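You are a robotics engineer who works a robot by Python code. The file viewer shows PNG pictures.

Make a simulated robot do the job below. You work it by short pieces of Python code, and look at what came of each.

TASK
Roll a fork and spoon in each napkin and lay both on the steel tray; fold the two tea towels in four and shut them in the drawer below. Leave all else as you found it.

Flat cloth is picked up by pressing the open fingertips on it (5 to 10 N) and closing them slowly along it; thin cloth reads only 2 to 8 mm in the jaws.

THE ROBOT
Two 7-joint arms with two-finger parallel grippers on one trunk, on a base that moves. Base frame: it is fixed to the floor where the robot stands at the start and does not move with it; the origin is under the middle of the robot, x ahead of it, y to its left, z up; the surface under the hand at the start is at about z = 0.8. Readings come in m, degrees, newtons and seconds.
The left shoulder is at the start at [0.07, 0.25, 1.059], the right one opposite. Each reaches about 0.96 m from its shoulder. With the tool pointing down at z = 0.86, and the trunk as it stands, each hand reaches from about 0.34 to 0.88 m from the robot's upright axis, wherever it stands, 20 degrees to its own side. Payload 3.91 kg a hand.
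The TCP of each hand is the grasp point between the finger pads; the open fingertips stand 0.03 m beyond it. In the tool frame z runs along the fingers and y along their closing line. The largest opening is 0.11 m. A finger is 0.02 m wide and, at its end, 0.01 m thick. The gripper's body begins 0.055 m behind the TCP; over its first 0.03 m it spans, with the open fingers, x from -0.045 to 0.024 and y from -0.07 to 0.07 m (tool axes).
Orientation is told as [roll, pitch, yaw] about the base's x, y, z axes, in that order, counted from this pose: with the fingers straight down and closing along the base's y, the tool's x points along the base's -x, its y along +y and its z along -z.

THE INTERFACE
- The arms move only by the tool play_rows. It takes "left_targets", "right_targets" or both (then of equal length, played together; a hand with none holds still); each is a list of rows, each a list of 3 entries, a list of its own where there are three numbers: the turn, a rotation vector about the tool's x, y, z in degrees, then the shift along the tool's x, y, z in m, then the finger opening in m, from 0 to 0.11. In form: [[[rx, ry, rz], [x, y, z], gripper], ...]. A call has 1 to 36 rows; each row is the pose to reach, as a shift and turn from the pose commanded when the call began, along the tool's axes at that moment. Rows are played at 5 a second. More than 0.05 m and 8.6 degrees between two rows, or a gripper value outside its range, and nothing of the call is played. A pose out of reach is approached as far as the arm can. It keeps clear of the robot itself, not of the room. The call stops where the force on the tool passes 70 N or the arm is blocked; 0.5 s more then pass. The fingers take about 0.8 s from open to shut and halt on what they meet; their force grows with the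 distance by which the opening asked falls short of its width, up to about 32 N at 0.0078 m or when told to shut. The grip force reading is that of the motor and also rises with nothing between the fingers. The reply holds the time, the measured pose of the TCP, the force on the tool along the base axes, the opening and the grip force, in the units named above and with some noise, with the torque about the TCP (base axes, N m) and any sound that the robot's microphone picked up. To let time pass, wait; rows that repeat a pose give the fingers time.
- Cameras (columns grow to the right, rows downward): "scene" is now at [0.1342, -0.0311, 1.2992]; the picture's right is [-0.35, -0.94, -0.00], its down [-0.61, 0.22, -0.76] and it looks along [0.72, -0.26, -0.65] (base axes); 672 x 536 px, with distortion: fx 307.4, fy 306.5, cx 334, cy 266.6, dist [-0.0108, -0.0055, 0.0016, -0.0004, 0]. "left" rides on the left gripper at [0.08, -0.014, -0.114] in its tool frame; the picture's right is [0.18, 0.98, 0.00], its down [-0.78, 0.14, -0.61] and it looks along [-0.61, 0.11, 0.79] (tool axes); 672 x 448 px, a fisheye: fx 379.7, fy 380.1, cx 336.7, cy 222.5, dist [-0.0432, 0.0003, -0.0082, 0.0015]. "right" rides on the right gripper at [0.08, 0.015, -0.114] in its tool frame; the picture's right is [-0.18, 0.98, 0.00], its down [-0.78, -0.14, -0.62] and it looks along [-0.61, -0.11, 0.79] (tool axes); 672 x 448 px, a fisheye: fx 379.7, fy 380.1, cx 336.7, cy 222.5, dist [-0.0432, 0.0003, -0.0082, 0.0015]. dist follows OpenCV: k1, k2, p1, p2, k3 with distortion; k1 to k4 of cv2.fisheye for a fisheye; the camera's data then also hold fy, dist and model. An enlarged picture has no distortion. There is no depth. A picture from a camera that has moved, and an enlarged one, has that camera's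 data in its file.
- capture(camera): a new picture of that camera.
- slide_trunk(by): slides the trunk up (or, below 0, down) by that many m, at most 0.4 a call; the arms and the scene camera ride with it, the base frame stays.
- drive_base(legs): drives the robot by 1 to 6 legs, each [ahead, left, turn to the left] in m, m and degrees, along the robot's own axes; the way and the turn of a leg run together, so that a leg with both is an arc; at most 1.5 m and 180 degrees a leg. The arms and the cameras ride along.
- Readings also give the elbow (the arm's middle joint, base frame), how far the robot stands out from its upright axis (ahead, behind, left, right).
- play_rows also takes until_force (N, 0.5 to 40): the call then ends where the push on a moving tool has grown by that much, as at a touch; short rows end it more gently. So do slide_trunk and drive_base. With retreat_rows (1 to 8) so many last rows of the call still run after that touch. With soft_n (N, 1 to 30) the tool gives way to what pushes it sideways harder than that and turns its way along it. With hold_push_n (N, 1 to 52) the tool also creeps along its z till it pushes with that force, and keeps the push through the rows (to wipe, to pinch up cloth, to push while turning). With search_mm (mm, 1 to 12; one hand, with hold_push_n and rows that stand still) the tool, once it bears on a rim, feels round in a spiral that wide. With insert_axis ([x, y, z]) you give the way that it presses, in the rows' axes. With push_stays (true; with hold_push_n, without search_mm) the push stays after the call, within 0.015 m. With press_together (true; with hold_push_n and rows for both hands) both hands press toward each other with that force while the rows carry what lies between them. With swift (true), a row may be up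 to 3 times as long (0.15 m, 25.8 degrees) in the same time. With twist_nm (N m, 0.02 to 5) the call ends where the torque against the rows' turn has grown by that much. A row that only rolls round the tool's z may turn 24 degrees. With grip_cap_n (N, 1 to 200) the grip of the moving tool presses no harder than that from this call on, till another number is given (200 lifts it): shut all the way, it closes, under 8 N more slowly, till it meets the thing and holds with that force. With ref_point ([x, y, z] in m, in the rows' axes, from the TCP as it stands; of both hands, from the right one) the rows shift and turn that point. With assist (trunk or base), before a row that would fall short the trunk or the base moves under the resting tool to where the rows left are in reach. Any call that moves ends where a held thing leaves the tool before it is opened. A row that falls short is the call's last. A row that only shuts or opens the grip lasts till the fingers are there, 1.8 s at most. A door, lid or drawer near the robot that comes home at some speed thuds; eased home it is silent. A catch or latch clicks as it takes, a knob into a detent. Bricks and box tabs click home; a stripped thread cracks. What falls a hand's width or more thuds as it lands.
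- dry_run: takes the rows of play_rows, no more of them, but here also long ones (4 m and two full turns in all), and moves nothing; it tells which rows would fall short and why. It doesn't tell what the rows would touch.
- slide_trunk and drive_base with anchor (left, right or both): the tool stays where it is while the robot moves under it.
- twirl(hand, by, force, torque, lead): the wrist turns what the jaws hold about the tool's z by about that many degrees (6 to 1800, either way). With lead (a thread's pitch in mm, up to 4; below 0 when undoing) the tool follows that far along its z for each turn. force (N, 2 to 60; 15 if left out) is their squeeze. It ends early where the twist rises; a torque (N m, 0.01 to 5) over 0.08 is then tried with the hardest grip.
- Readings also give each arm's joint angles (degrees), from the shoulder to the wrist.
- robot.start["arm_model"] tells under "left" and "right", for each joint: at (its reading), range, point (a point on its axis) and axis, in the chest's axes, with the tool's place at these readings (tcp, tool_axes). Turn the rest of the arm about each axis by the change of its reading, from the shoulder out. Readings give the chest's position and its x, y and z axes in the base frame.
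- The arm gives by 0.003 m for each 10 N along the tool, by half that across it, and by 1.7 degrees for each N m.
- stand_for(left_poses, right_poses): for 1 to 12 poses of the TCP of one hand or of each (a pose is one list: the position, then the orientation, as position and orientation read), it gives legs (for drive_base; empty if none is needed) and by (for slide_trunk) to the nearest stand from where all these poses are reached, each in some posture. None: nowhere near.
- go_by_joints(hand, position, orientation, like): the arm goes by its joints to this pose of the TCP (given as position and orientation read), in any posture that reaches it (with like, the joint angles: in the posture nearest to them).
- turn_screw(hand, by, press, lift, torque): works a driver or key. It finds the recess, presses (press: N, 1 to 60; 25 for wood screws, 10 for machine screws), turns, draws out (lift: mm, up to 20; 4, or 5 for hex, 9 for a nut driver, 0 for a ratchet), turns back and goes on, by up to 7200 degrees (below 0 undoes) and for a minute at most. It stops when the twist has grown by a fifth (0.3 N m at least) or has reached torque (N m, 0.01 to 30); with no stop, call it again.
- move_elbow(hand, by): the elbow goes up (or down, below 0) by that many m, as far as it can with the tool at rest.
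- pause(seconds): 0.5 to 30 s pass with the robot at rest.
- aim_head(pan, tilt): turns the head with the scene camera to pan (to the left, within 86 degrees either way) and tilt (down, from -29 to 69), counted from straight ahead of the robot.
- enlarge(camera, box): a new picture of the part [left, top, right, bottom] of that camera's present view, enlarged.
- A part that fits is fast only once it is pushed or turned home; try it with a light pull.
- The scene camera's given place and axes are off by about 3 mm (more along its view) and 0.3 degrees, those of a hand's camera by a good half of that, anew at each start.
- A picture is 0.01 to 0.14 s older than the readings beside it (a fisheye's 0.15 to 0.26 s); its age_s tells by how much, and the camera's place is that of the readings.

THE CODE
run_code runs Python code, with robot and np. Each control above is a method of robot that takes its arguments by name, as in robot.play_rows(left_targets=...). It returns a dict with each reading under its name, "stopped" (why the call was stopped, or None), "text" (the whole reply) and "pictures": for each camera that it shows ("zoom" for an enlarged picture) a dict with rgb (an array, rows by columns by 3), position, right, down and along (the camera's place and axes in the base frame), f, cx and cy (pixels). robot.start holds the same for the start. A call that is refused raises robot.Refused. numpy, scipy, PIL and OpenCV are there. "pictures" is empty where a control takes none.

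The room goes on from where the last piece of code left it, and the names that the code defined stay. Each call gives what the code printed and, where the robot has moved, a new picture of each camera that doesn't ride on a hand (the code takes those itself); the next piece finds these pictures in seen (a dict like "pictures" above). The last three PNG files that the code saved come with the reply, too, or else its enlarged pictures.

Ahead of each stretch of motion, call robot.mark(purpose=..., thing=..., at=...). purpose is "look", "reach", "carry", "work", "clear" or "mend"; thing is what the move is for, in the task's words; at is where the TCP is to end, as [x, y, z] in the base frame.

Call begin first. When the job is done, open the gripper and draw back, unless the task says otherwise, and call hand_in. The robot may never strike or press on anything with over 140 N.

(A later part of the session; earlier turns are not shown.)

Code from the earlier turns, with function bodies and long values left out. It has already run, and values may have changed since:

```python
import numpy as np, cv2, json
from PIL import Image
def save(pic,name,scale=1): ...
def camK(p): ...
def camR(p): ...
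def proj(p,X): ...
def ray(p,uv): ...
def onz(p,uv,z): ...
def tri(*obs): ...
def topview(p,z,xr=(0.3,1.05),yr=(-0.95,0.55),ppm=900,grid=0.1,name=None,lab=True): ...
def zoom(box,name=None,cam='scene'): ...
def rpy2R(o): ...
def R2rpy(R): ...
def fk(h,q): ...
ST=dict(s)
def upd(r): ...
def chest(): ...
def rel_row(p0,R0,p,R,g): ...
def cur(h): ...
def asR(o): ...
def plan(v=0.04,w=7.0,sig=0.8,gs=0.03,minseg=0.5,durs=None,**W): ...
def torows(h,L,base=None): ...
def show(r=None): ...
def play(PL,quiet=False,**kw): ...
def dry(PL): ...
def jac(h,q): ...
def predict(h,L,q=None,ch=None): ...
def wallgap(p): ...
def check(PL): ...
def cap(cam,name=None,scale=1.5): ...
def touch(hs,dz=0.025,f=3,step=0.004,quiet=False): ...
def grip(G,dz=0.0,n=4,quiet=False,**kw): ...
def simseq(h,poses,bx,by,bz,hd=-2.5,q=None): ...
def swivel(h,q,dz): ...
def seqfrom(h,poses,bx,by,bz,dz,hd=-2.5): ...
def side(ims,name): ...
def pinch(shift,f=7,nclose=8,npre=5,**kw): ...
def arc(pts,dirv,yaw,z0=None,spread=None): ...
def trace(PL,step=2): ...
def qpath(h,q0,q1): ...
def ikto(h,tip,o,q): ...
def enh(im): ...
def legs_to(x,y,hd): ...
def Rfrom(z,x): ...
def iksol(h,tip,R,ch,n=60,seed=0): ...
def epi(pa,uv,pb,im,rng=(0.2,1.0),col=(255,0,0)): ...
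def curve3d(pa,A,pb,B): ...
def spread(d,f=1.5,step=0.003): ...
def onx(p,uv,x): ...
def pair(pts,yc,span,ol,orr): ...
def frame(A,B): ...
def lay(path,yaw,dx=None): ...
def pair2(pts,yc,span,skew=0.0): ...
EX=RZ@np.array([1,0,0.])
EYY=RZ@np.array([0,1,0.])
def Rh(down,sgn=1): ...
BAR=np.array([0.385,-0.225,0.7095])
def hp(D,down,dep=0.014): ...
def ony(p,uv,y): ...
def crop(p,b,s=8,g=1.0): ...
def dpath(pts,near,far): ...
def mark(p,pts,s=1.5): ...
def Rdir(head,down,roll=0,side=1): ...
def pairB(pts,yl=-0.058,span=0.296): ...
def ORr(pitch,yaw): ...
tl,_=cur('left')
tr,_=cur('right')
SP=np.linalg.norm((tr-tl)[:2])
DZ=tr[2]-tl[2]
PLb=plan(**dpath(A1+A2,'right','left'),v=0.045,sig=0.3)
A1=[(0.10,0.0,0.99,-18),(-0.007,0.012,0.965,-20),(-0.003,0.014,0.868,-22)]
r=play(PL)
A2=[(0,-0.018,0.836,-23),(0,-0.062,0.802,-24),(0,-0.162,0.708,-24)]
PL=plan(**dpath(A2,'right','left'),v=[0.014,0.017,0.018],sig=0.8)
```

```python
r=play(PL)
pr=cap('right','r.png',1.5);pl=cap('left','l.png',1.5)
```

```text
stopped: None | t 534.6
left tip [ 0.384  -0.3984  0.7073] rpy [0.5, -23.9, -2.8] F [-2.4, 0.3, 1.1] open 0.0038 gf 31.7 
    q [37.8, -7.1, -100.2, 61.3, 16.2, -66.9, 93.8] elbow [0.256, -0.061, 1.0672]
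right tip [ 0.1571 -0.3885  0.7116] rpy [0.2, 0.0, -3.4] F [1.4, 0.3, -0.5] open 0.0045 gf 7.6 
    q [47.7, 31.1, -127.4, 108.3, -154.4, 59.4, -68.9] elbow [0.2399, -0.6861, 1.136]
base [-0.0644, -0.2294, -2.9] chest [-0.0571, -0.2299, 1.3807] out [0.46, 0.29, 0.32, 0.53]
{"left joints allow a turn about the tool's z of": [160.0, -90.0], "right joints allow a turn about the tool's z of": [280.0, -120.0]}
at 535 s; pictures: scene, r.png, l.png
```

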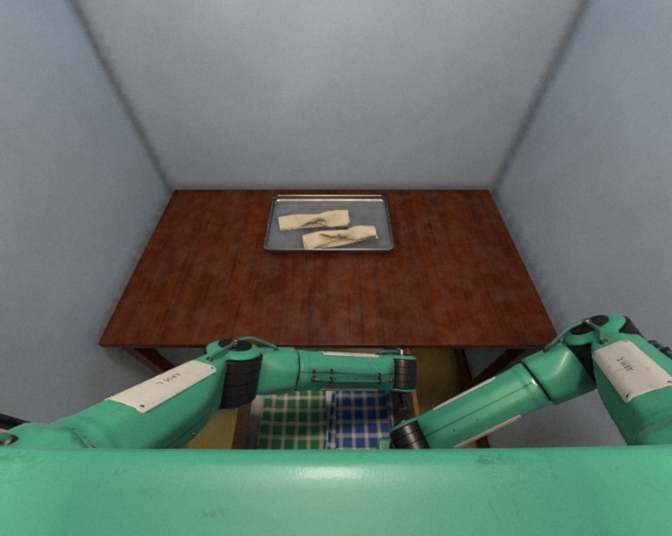

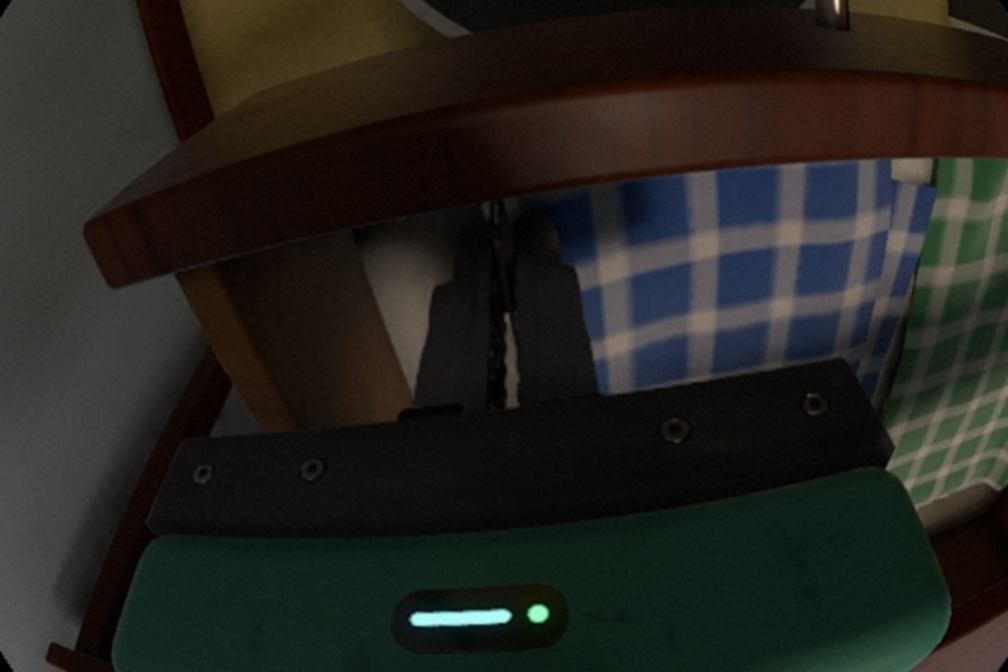

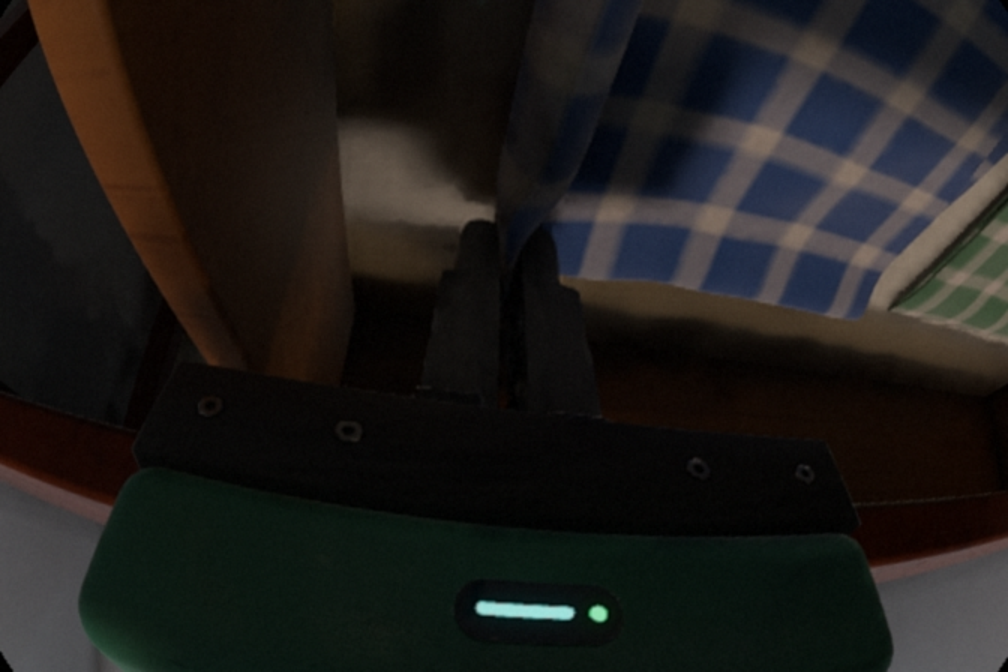

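```python
tl,_=cur('left');tr,_=cur('right')
robot.mark(purpose='clear',thing='blue tea towel',at=[0.30,-0.52,1.0])
r=play(plan(left=[(tl-EYY*0.006+[0,0,0.002],None,0.04),(None,None,None)],right=[(tr-EYY*0.006+[0,0,0.002],None,0.04),(None,None,None)],durs=[3,1],sig=0.3),quiet=True)
tl,_=cur('left');tr,_=cur('right')
PL=plan(left=[(tl+[-0.008,0,0.115],[0,-22,-2.6],None),([0.30,-0.22,0.89],[0,-10,-25],0.034),([0.13,-0.13,0.88],[0,0,-60],0.03)],
        right=[(tr+[0,0,0.115],None,None),([0.21,-0.46,0.90],[0,0,-2.6],0.05),([0.36,-0.50,0.97],[0,-5,-2.6],0.06)],v=[0.025,0.04,0.04],sig=0.8)
check(PL)
r=play(PL)
z=zoom([240,335,425,460],'z.png')
pl=cap('left','l.png',1.5)
```

```text
left 18 rows; end q [  49.   32. -117.  134.   31.  -86.   57.] elbow [0.288 0.202 1.146] min wall gap (centre) 0.237 err 0.0001
right 18 rows; end q [  88.   54. -122.  125. -118.   62. -102.] elbow [ 0.229 -0.808  1.36 ] min wall gap (centre) 0.097 err 0.0001
every row is in reach
stopped: None | t 540.9
left tip [ 0.1304 -0.1299  0.8798] rpy [0.0, -0.3, -60.0] F [-0.2, -0.3, 1.0] open 0.031 gf 0.1 
    q [49.5, 31.8, -118.2, 134.9, 30.3, -85.5, 57.8] elbow [0.2893, 0.202, 1.1461]
right tip [ 0.3598 -0.4985  0.9712] rpy [0.0, -5.3, -2.6] F [-0.8, 0.1, -0.2] open 0.0598 gf 0.0 
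    q [83.1, 56.1, -116.2, 125.7, -118.9, 65.9, -102.4] elbow [0.218, -0.814, 1.3431]
base [-0.0645, -0.2294, -2.9] chest [-0.0569, -0.2294, 1.3802] out [0.47, 0.29, 0.52, 0.65]
{"left joints allow a turn about the tool's z of": [260.0, -220.0], "right joints allow a turn about the tool's z of": [290.0, -80.0]}
at 541 s; pictures: scene, z.png, l.png
```

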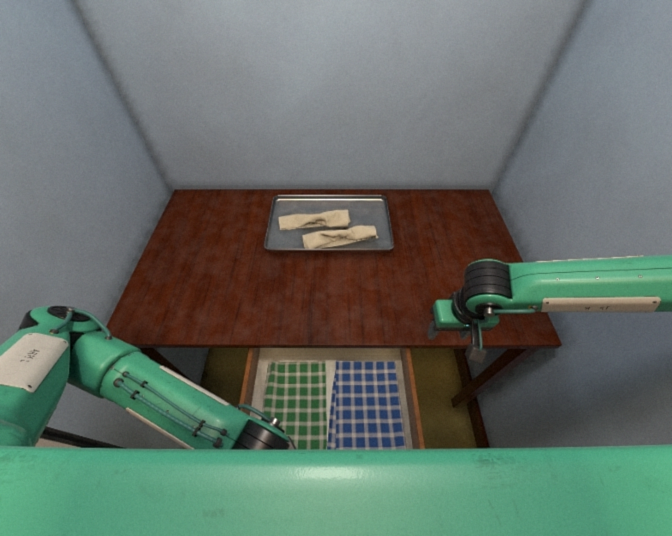

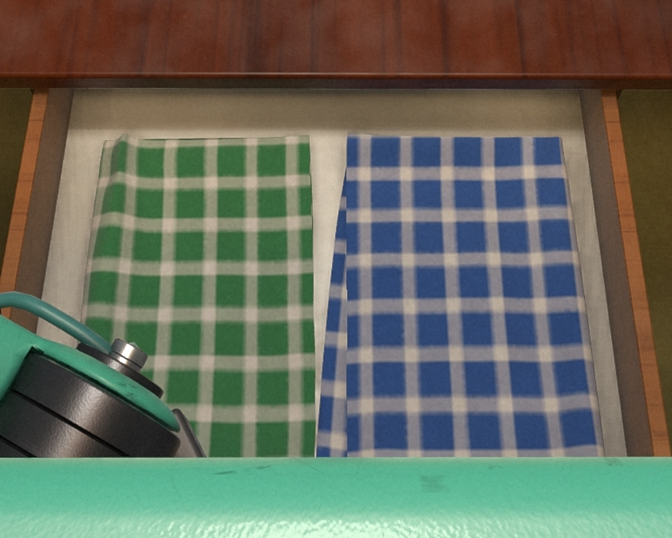

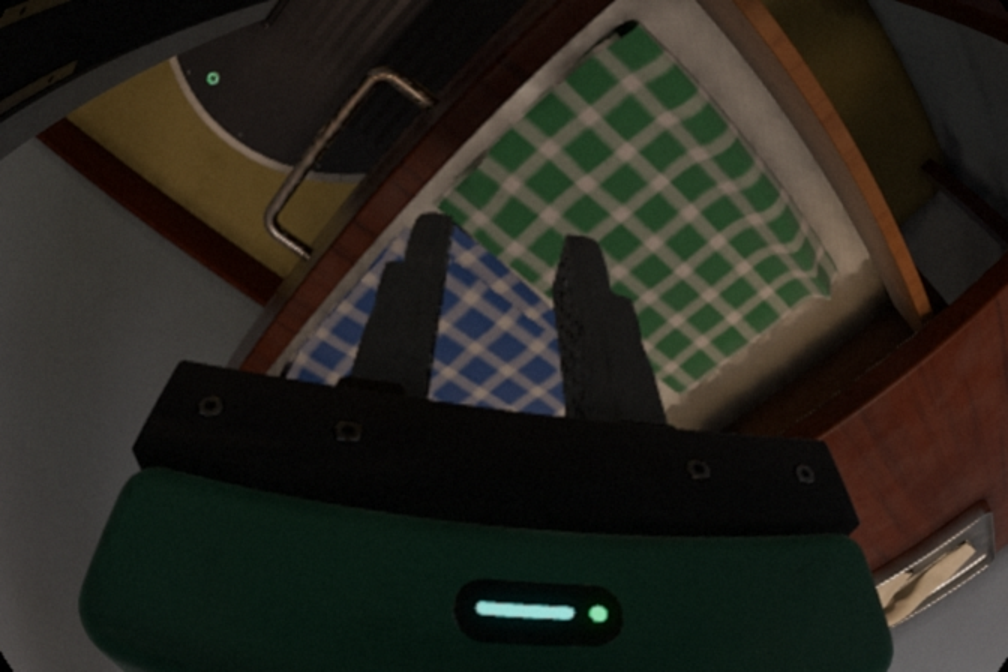

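```python
zl=zoom([170,0,470,290],'zl.png','left')
a=topview(z,0.692,(0.10,0.46),(-0.47,0.02),1800,0.05);b=topview(pl,0.692,(0.10,0.46),(-0.47,0.02),1800,0.05)
Image.fromarray(np.vstack([a,b])).save('t.png')
Image.fromarray(mark(pl,[BAR-EX*0.325+EYY*u for u in(-0.06,-0.03,0,0.03,0.05)],1.5)).save('l.png')
```

```text
at 541 s; pictures: zl.png, t.png, l.png
```

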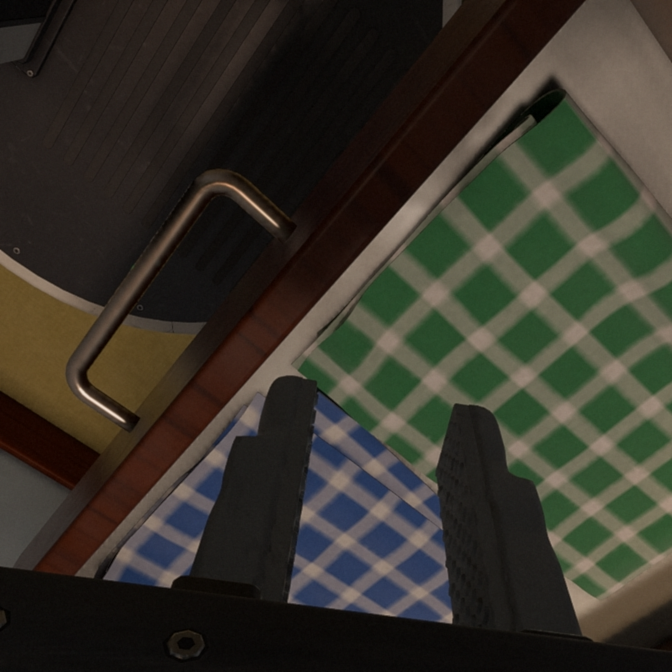

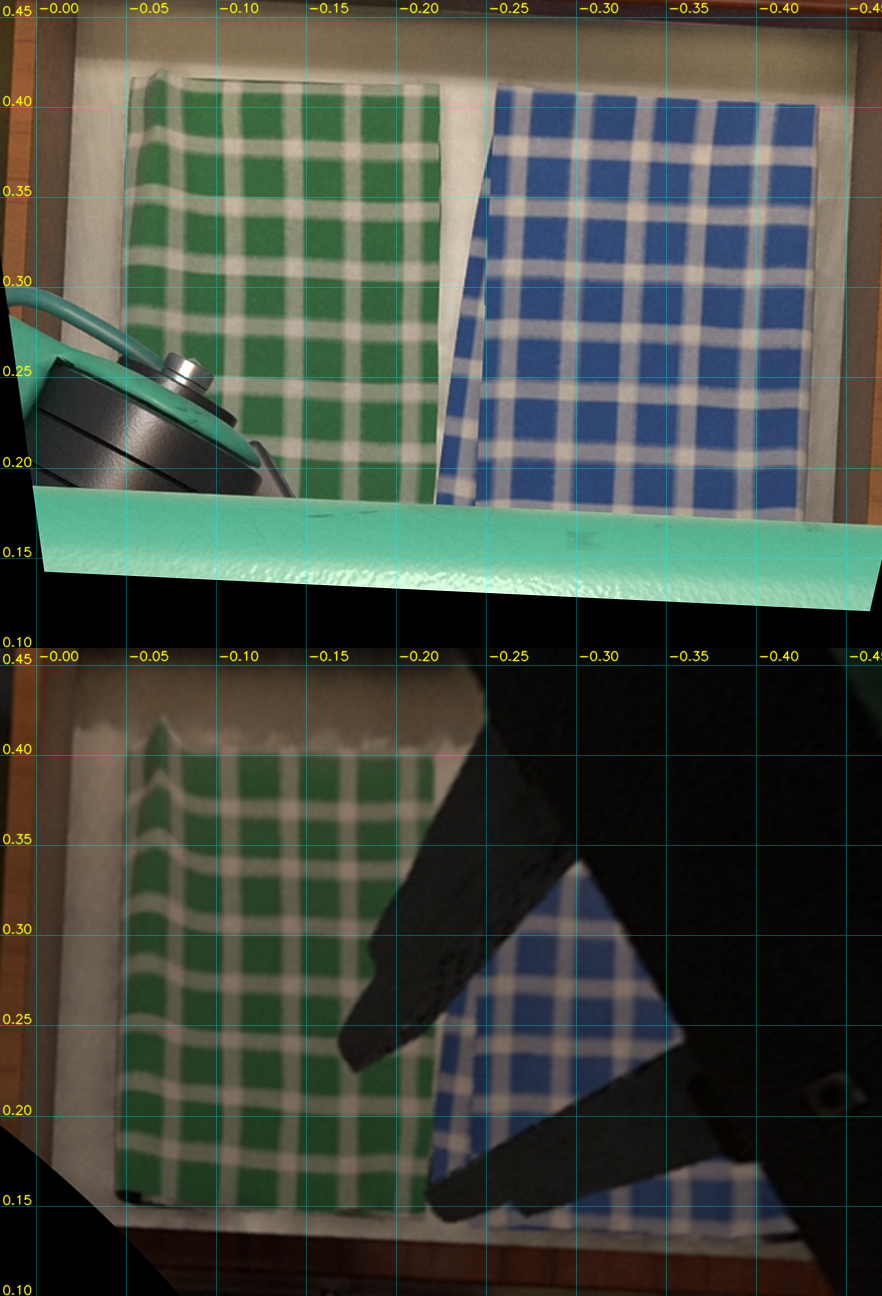

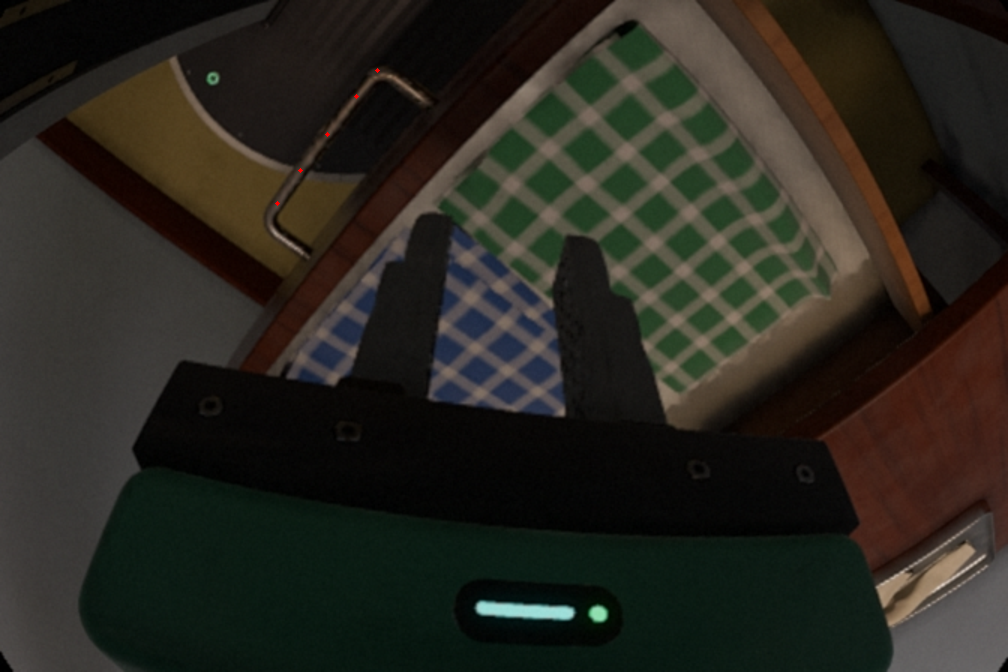

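```python
tp,Rp=hp(0.325,85,0.015)
PL=plan(left=[(tp-Rp[:,2]*0.115,Rp,0.025),(tp,Rp,0.025)],v=[0.03,0.022],w=8,sig=0.7)
PLb=plan(left=[(tp-Rp[:,2]*0.115,Rp,0.025),(tp,Rp,0.025),(*hp(0.2,70,0.015),0),(*hp(0.1,52,0.015),0),(*hp(0,45,0.015),0)],v=0.05,w=8.5,sig=0.3)
check(PL);check(PLb);print([a[0].round(3) for a in PL['left']])
```

```text
left 12 rows; end q [  38.    9. -133.  101.   19.  -73.   40.] elbow [0.259 0.053 1.06 ] min wall gap (centre) 0.245 err 0.0001
every row is in reach
left 14 rows; end q [  50.    6. -133.   80.   -0.  -72.   43.] elbow [0.321 0.032 1.115] min wall gap (centre) 0.257 err 0.0001
every row is in reach
[array([ 0.127, -0.134,  0.876]), array([ 0.114, -0.146,  0.865]), array([ 0.098, -0.163,  0.85 ]), array([ 0.08 , -0.181,  0.835]), array([ 0.064, -0.198,  0.818]), array([ 0.055, -0.208,  0.8  ]), array([ 0.054, -0.21 ,  0.779]), array([ 0.056, -0.21 ,  0.757]), array([ 0.058, -0.21 ,  0.735]), array([ 0.06 , -0.21 ,  0.714]), array([ 0.061, -0.21 ,  0.699]), array([ 0.062, -0.21 ,  0.695])]
at 541 s; pictures: scene
```

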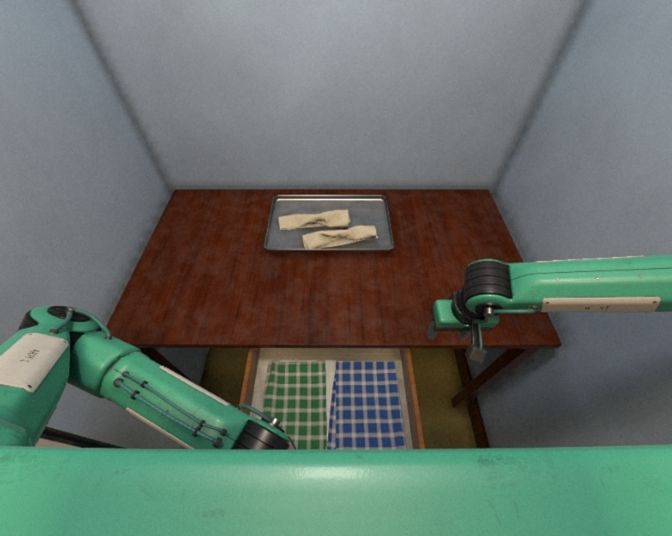

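```python
robot.mark(purpose='reach',thing='drawer',at=list(map(float,hp(0.325,85,-0.015)[0])))
r=play(PL,quiet=True);print(r['stopped'],ST['left_ft_force'])
r=grip({'left':0.0},n=2,quiet=True);print(ST['left_opening'],ST['left_gripper_force'],ST['left_ft_force'])
if r['stopped'] is None and ST['left_opening']>0.006:
    robot.mark(purpose='work',thing='drawer',at=list(map(float,hp(0,45,-0.015)[0])))
    P2=plan(left=[(*hp(0.305,84,0.015),0),(*hp(0.2,70,0.015),0),(*hp(0.1,53,0.015),0),(*hp(0.022,45,0.015),0)],v=[0.01,0.02,0.02,0.016],w=6,sig=0.8)
    r=play(P2,soft_n=6)
    if r['stopped'] is None:
        t,R=cur('left')
        r=play({'left':[(t+EX*0.003*(i+1),R,0) for i in range(12)]},until_force=12)
        print(r['text'][-600:])
z=zoom([230,325,430,400],'z.png');pl=cap('left','l.png',1.5)
```

```text
None [-0.3, -0.3, 1.3]
0.0096 32.1 [2.9, -0.5, 1.5]
stopped: None | t 548.9
left tip [ 0.3677 -0.2251  0.697 ] rpy [44.4, 0.0, -92.6] F [-7.6, 1.0, 1.1] open 0.0099 gf 32.6 
    q [41.7, 11.7, -121.1, 82.3, -8.9, -73.8, 33.4] elbow [0.2779, 0.071, 1.0789]
right tip [ 0.3595 -0.499   0.9711] rpy [0.0, -5.3, -2.6] F [-0.6, -0.2, -0.3] open 0.0598 gf 0.0 
    q [83.1, 56.0, -116.2, 125.7, -118.9, 65.9, -102.4] elbow [0.2179, -0.8129, 1.3431]
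base [-0.0645, -0.2294, -2.9] chest [-0.0575, -0.2298, 1.3803] out [0.47, 0.29, 0.4, 0.65]
{"left joints allow a turn about the tool's z of": [220.0, -210.0]}
stopped: stopped in row 12 (left hand): the force on the tool changed by as much as was asked; the commanded pose now lies on the row's line, as far along as the tool got | t 552.0
left tip [ 0.3949 -0.2266  0.6969] rpy [44.3, 0.0, -92.6] F [-1.8, -0.8, 0.8] open 0.0099 gf 31.8 
    q [42.5, 11.7, -119.4, 80.0, -7.9, -70.8, 31.7] elbow [0.2842, 0.071, 1.0829]
right tip [ 0.3601 -0.4988  0.9711] rpy [0.0, -5.3, -2.6] F [-0.8, -0.1, -0.4] open 0.0598 gf 0.2 
    q [83.1, 56.0, -116.2, 125.7, -119.0, 65.9, -102.4] elbow [0.2179, -0.8129, 1.3431]
base [-0.0595, -0.2299, -2.8] chest [-0.0563, -0.2298, 1.3806] out [0.47, 0.29, 0.4, 0.65]
{"left joints allow a turn about the tool's z of": [220.0, -210.0], 'heard': 'thud', 'stopped in row 12 (left hand)': "the force on the tool changed by as much as was asked; the commanded pose now lies on the row's line, as far along as the tool got"}
16.2, 125.7, -119.0, 65.9, -102.4]
right_elbow: [0.2179, -0.8129, 1.3431]
left joints allow a turn about the tool's z of: [220.0, -210.0]
trunk travel left (down, up): [-0.816, 0.124]
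robot x, y, heading: [-0.0595, -0.2299, -2.8]
stands out: [0.47, 0.29, 0.4, 0.65]
chest position: [-0.0563, -0.2298, 1.3806]
chest axes: [[0.9989, -0.0462, -0.0031], [0.0462, 0.9989, 0.001], [0.003, -0.0012, 1.0]]
head pan, tilt: [-0.1, 52.1]
heard: thud
stopped in row 12 (left hand): the force on the tool changed by as much as was asked; the commanded pose now lies on the row's line, as far along as the tool got
at 552 s; pictures: scene, z.png, l.png
```

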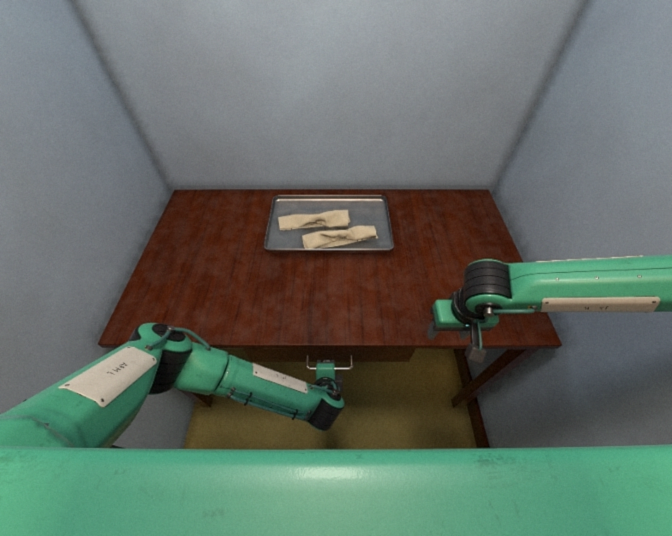

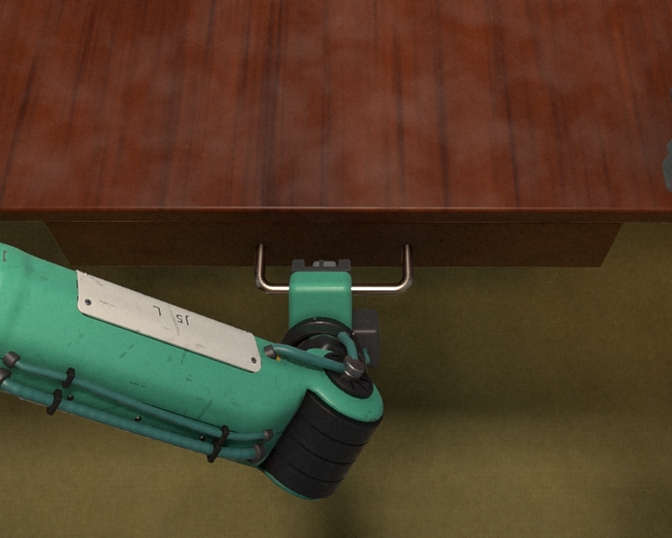

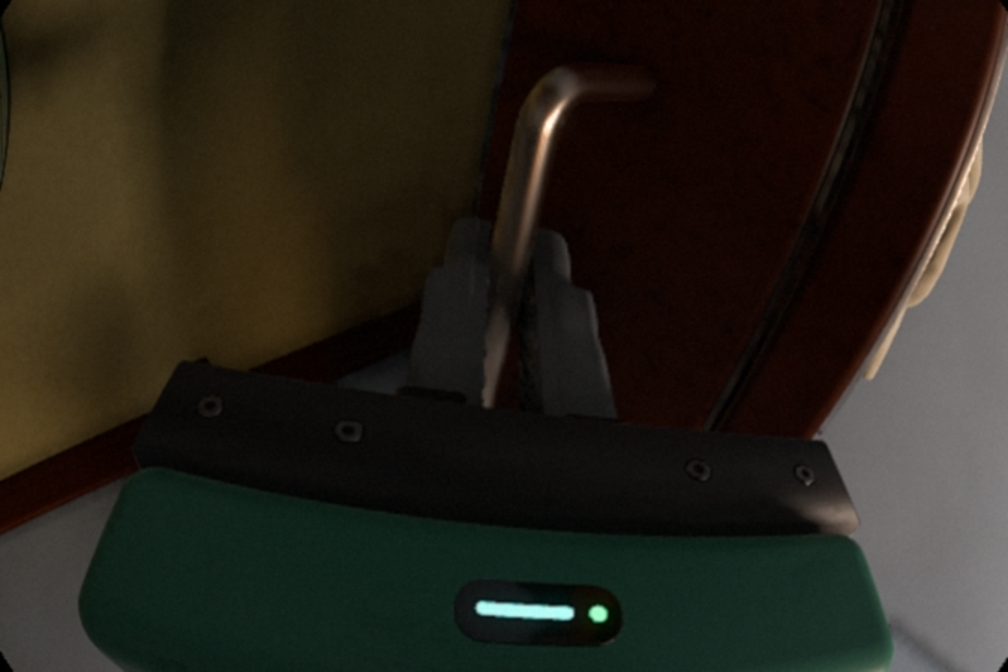

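```python
robot.mark(purpose='clear',thing='drawer',at=[0.28,-0.08,0.96])
r=grip({'left':0.027},n=2,quiet=True)
t,R=cur('left');tr,Rr=cur('right')
PL=plan(left=[(t-R[:,2]*0.06,None,0.03),([0.29,-0.08,0.93],[10,-10,-55],0.06)],right=[(tr+[-0.005,0.015,0.005],None,0.06),([0.34,-0.44,0.99],None,0.06)],v=[0.02,0.04],w=8,sig=0.8)
check(PL)
r=play(PL)
zt=zoom([258,185,402,260],'z.png')
zd=zoom([225,325,435,400],'zd.png')
print([onx(zd,uv,0.385).round(3) for uv in((336,290),)])
print(proj(zd,np.array([[0.3873,-0.1726,0.7105],[0.383,-0.301,0.7082]])))
```

```text
left 12 rows; end q [ 51.  49. -99. 135.  30. -82.  42.] elbow [0.249 0.295 1.201] min wall gap (centre) 0.147 err 0.0
right 12 rows; end q [  83.   49. -114.  129. -119.   71.  -92.] elbow [ 0.26  -0.781  1.338] min wall gap (centre) 0.092 err 0.0
every row is in reach
stopped: None | t 556.0
left tip [ 0.2904 -0.0781  0.9295] rpy [10.0, -10.4, -55.3] F [-0.2, -0.2, 1.2] open 0.0598 gf 0.0 
    q [50.9, 49.1, -99.3, 135.5, 29.3, -81.5, 41.9] elbow [0.2459, 0.2982, 1.2039]
right tip [ 0.3397 -0.4394  0.9901] rpy [0.0, -5.3, -2.6] F [-0.5, -0.1, 0.2] open 0.0598 gf 0.1 
    q [82.6, 48.7, -113.8, 129.9, -119.3, 71.1, -92.0] elbow [0.258, -0.7822, 1.3371]
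base [-0.0599, -0.2299, -2.7] chest [-0.0567, -0.2285, 1.3804] out [0.44, 0.29, 0.61, 0.62]
{"left joints allow a turn about the tool's z of": [250.0, -220.0], "right joints allow a turn about the tool's z of": [300.0, -90.0]}
[array([ 0.385, -0.238,  0.698])]
[[264.72324413 286.22937835]
 [404.65211415 285.12340417]]
at 556 s; pictures: scene, z.png, zd.png
```

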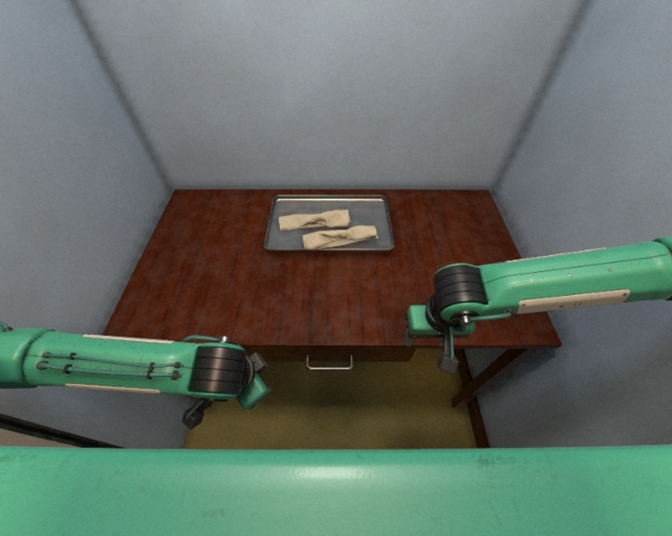

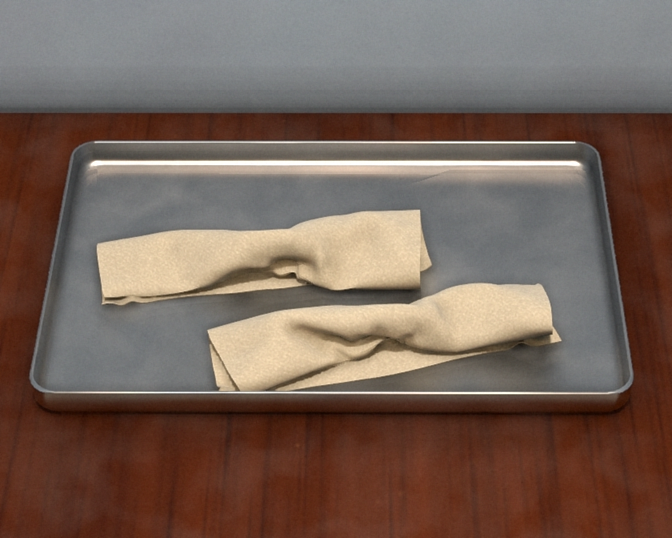

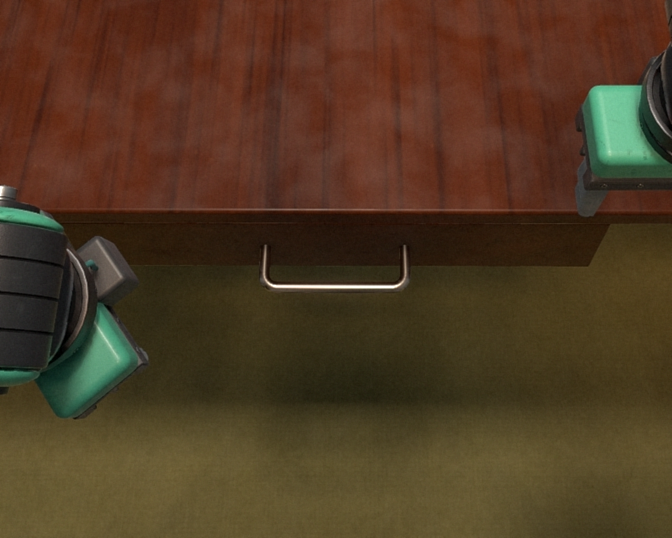

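Request:
hand_in()

```text
Handed in.
```

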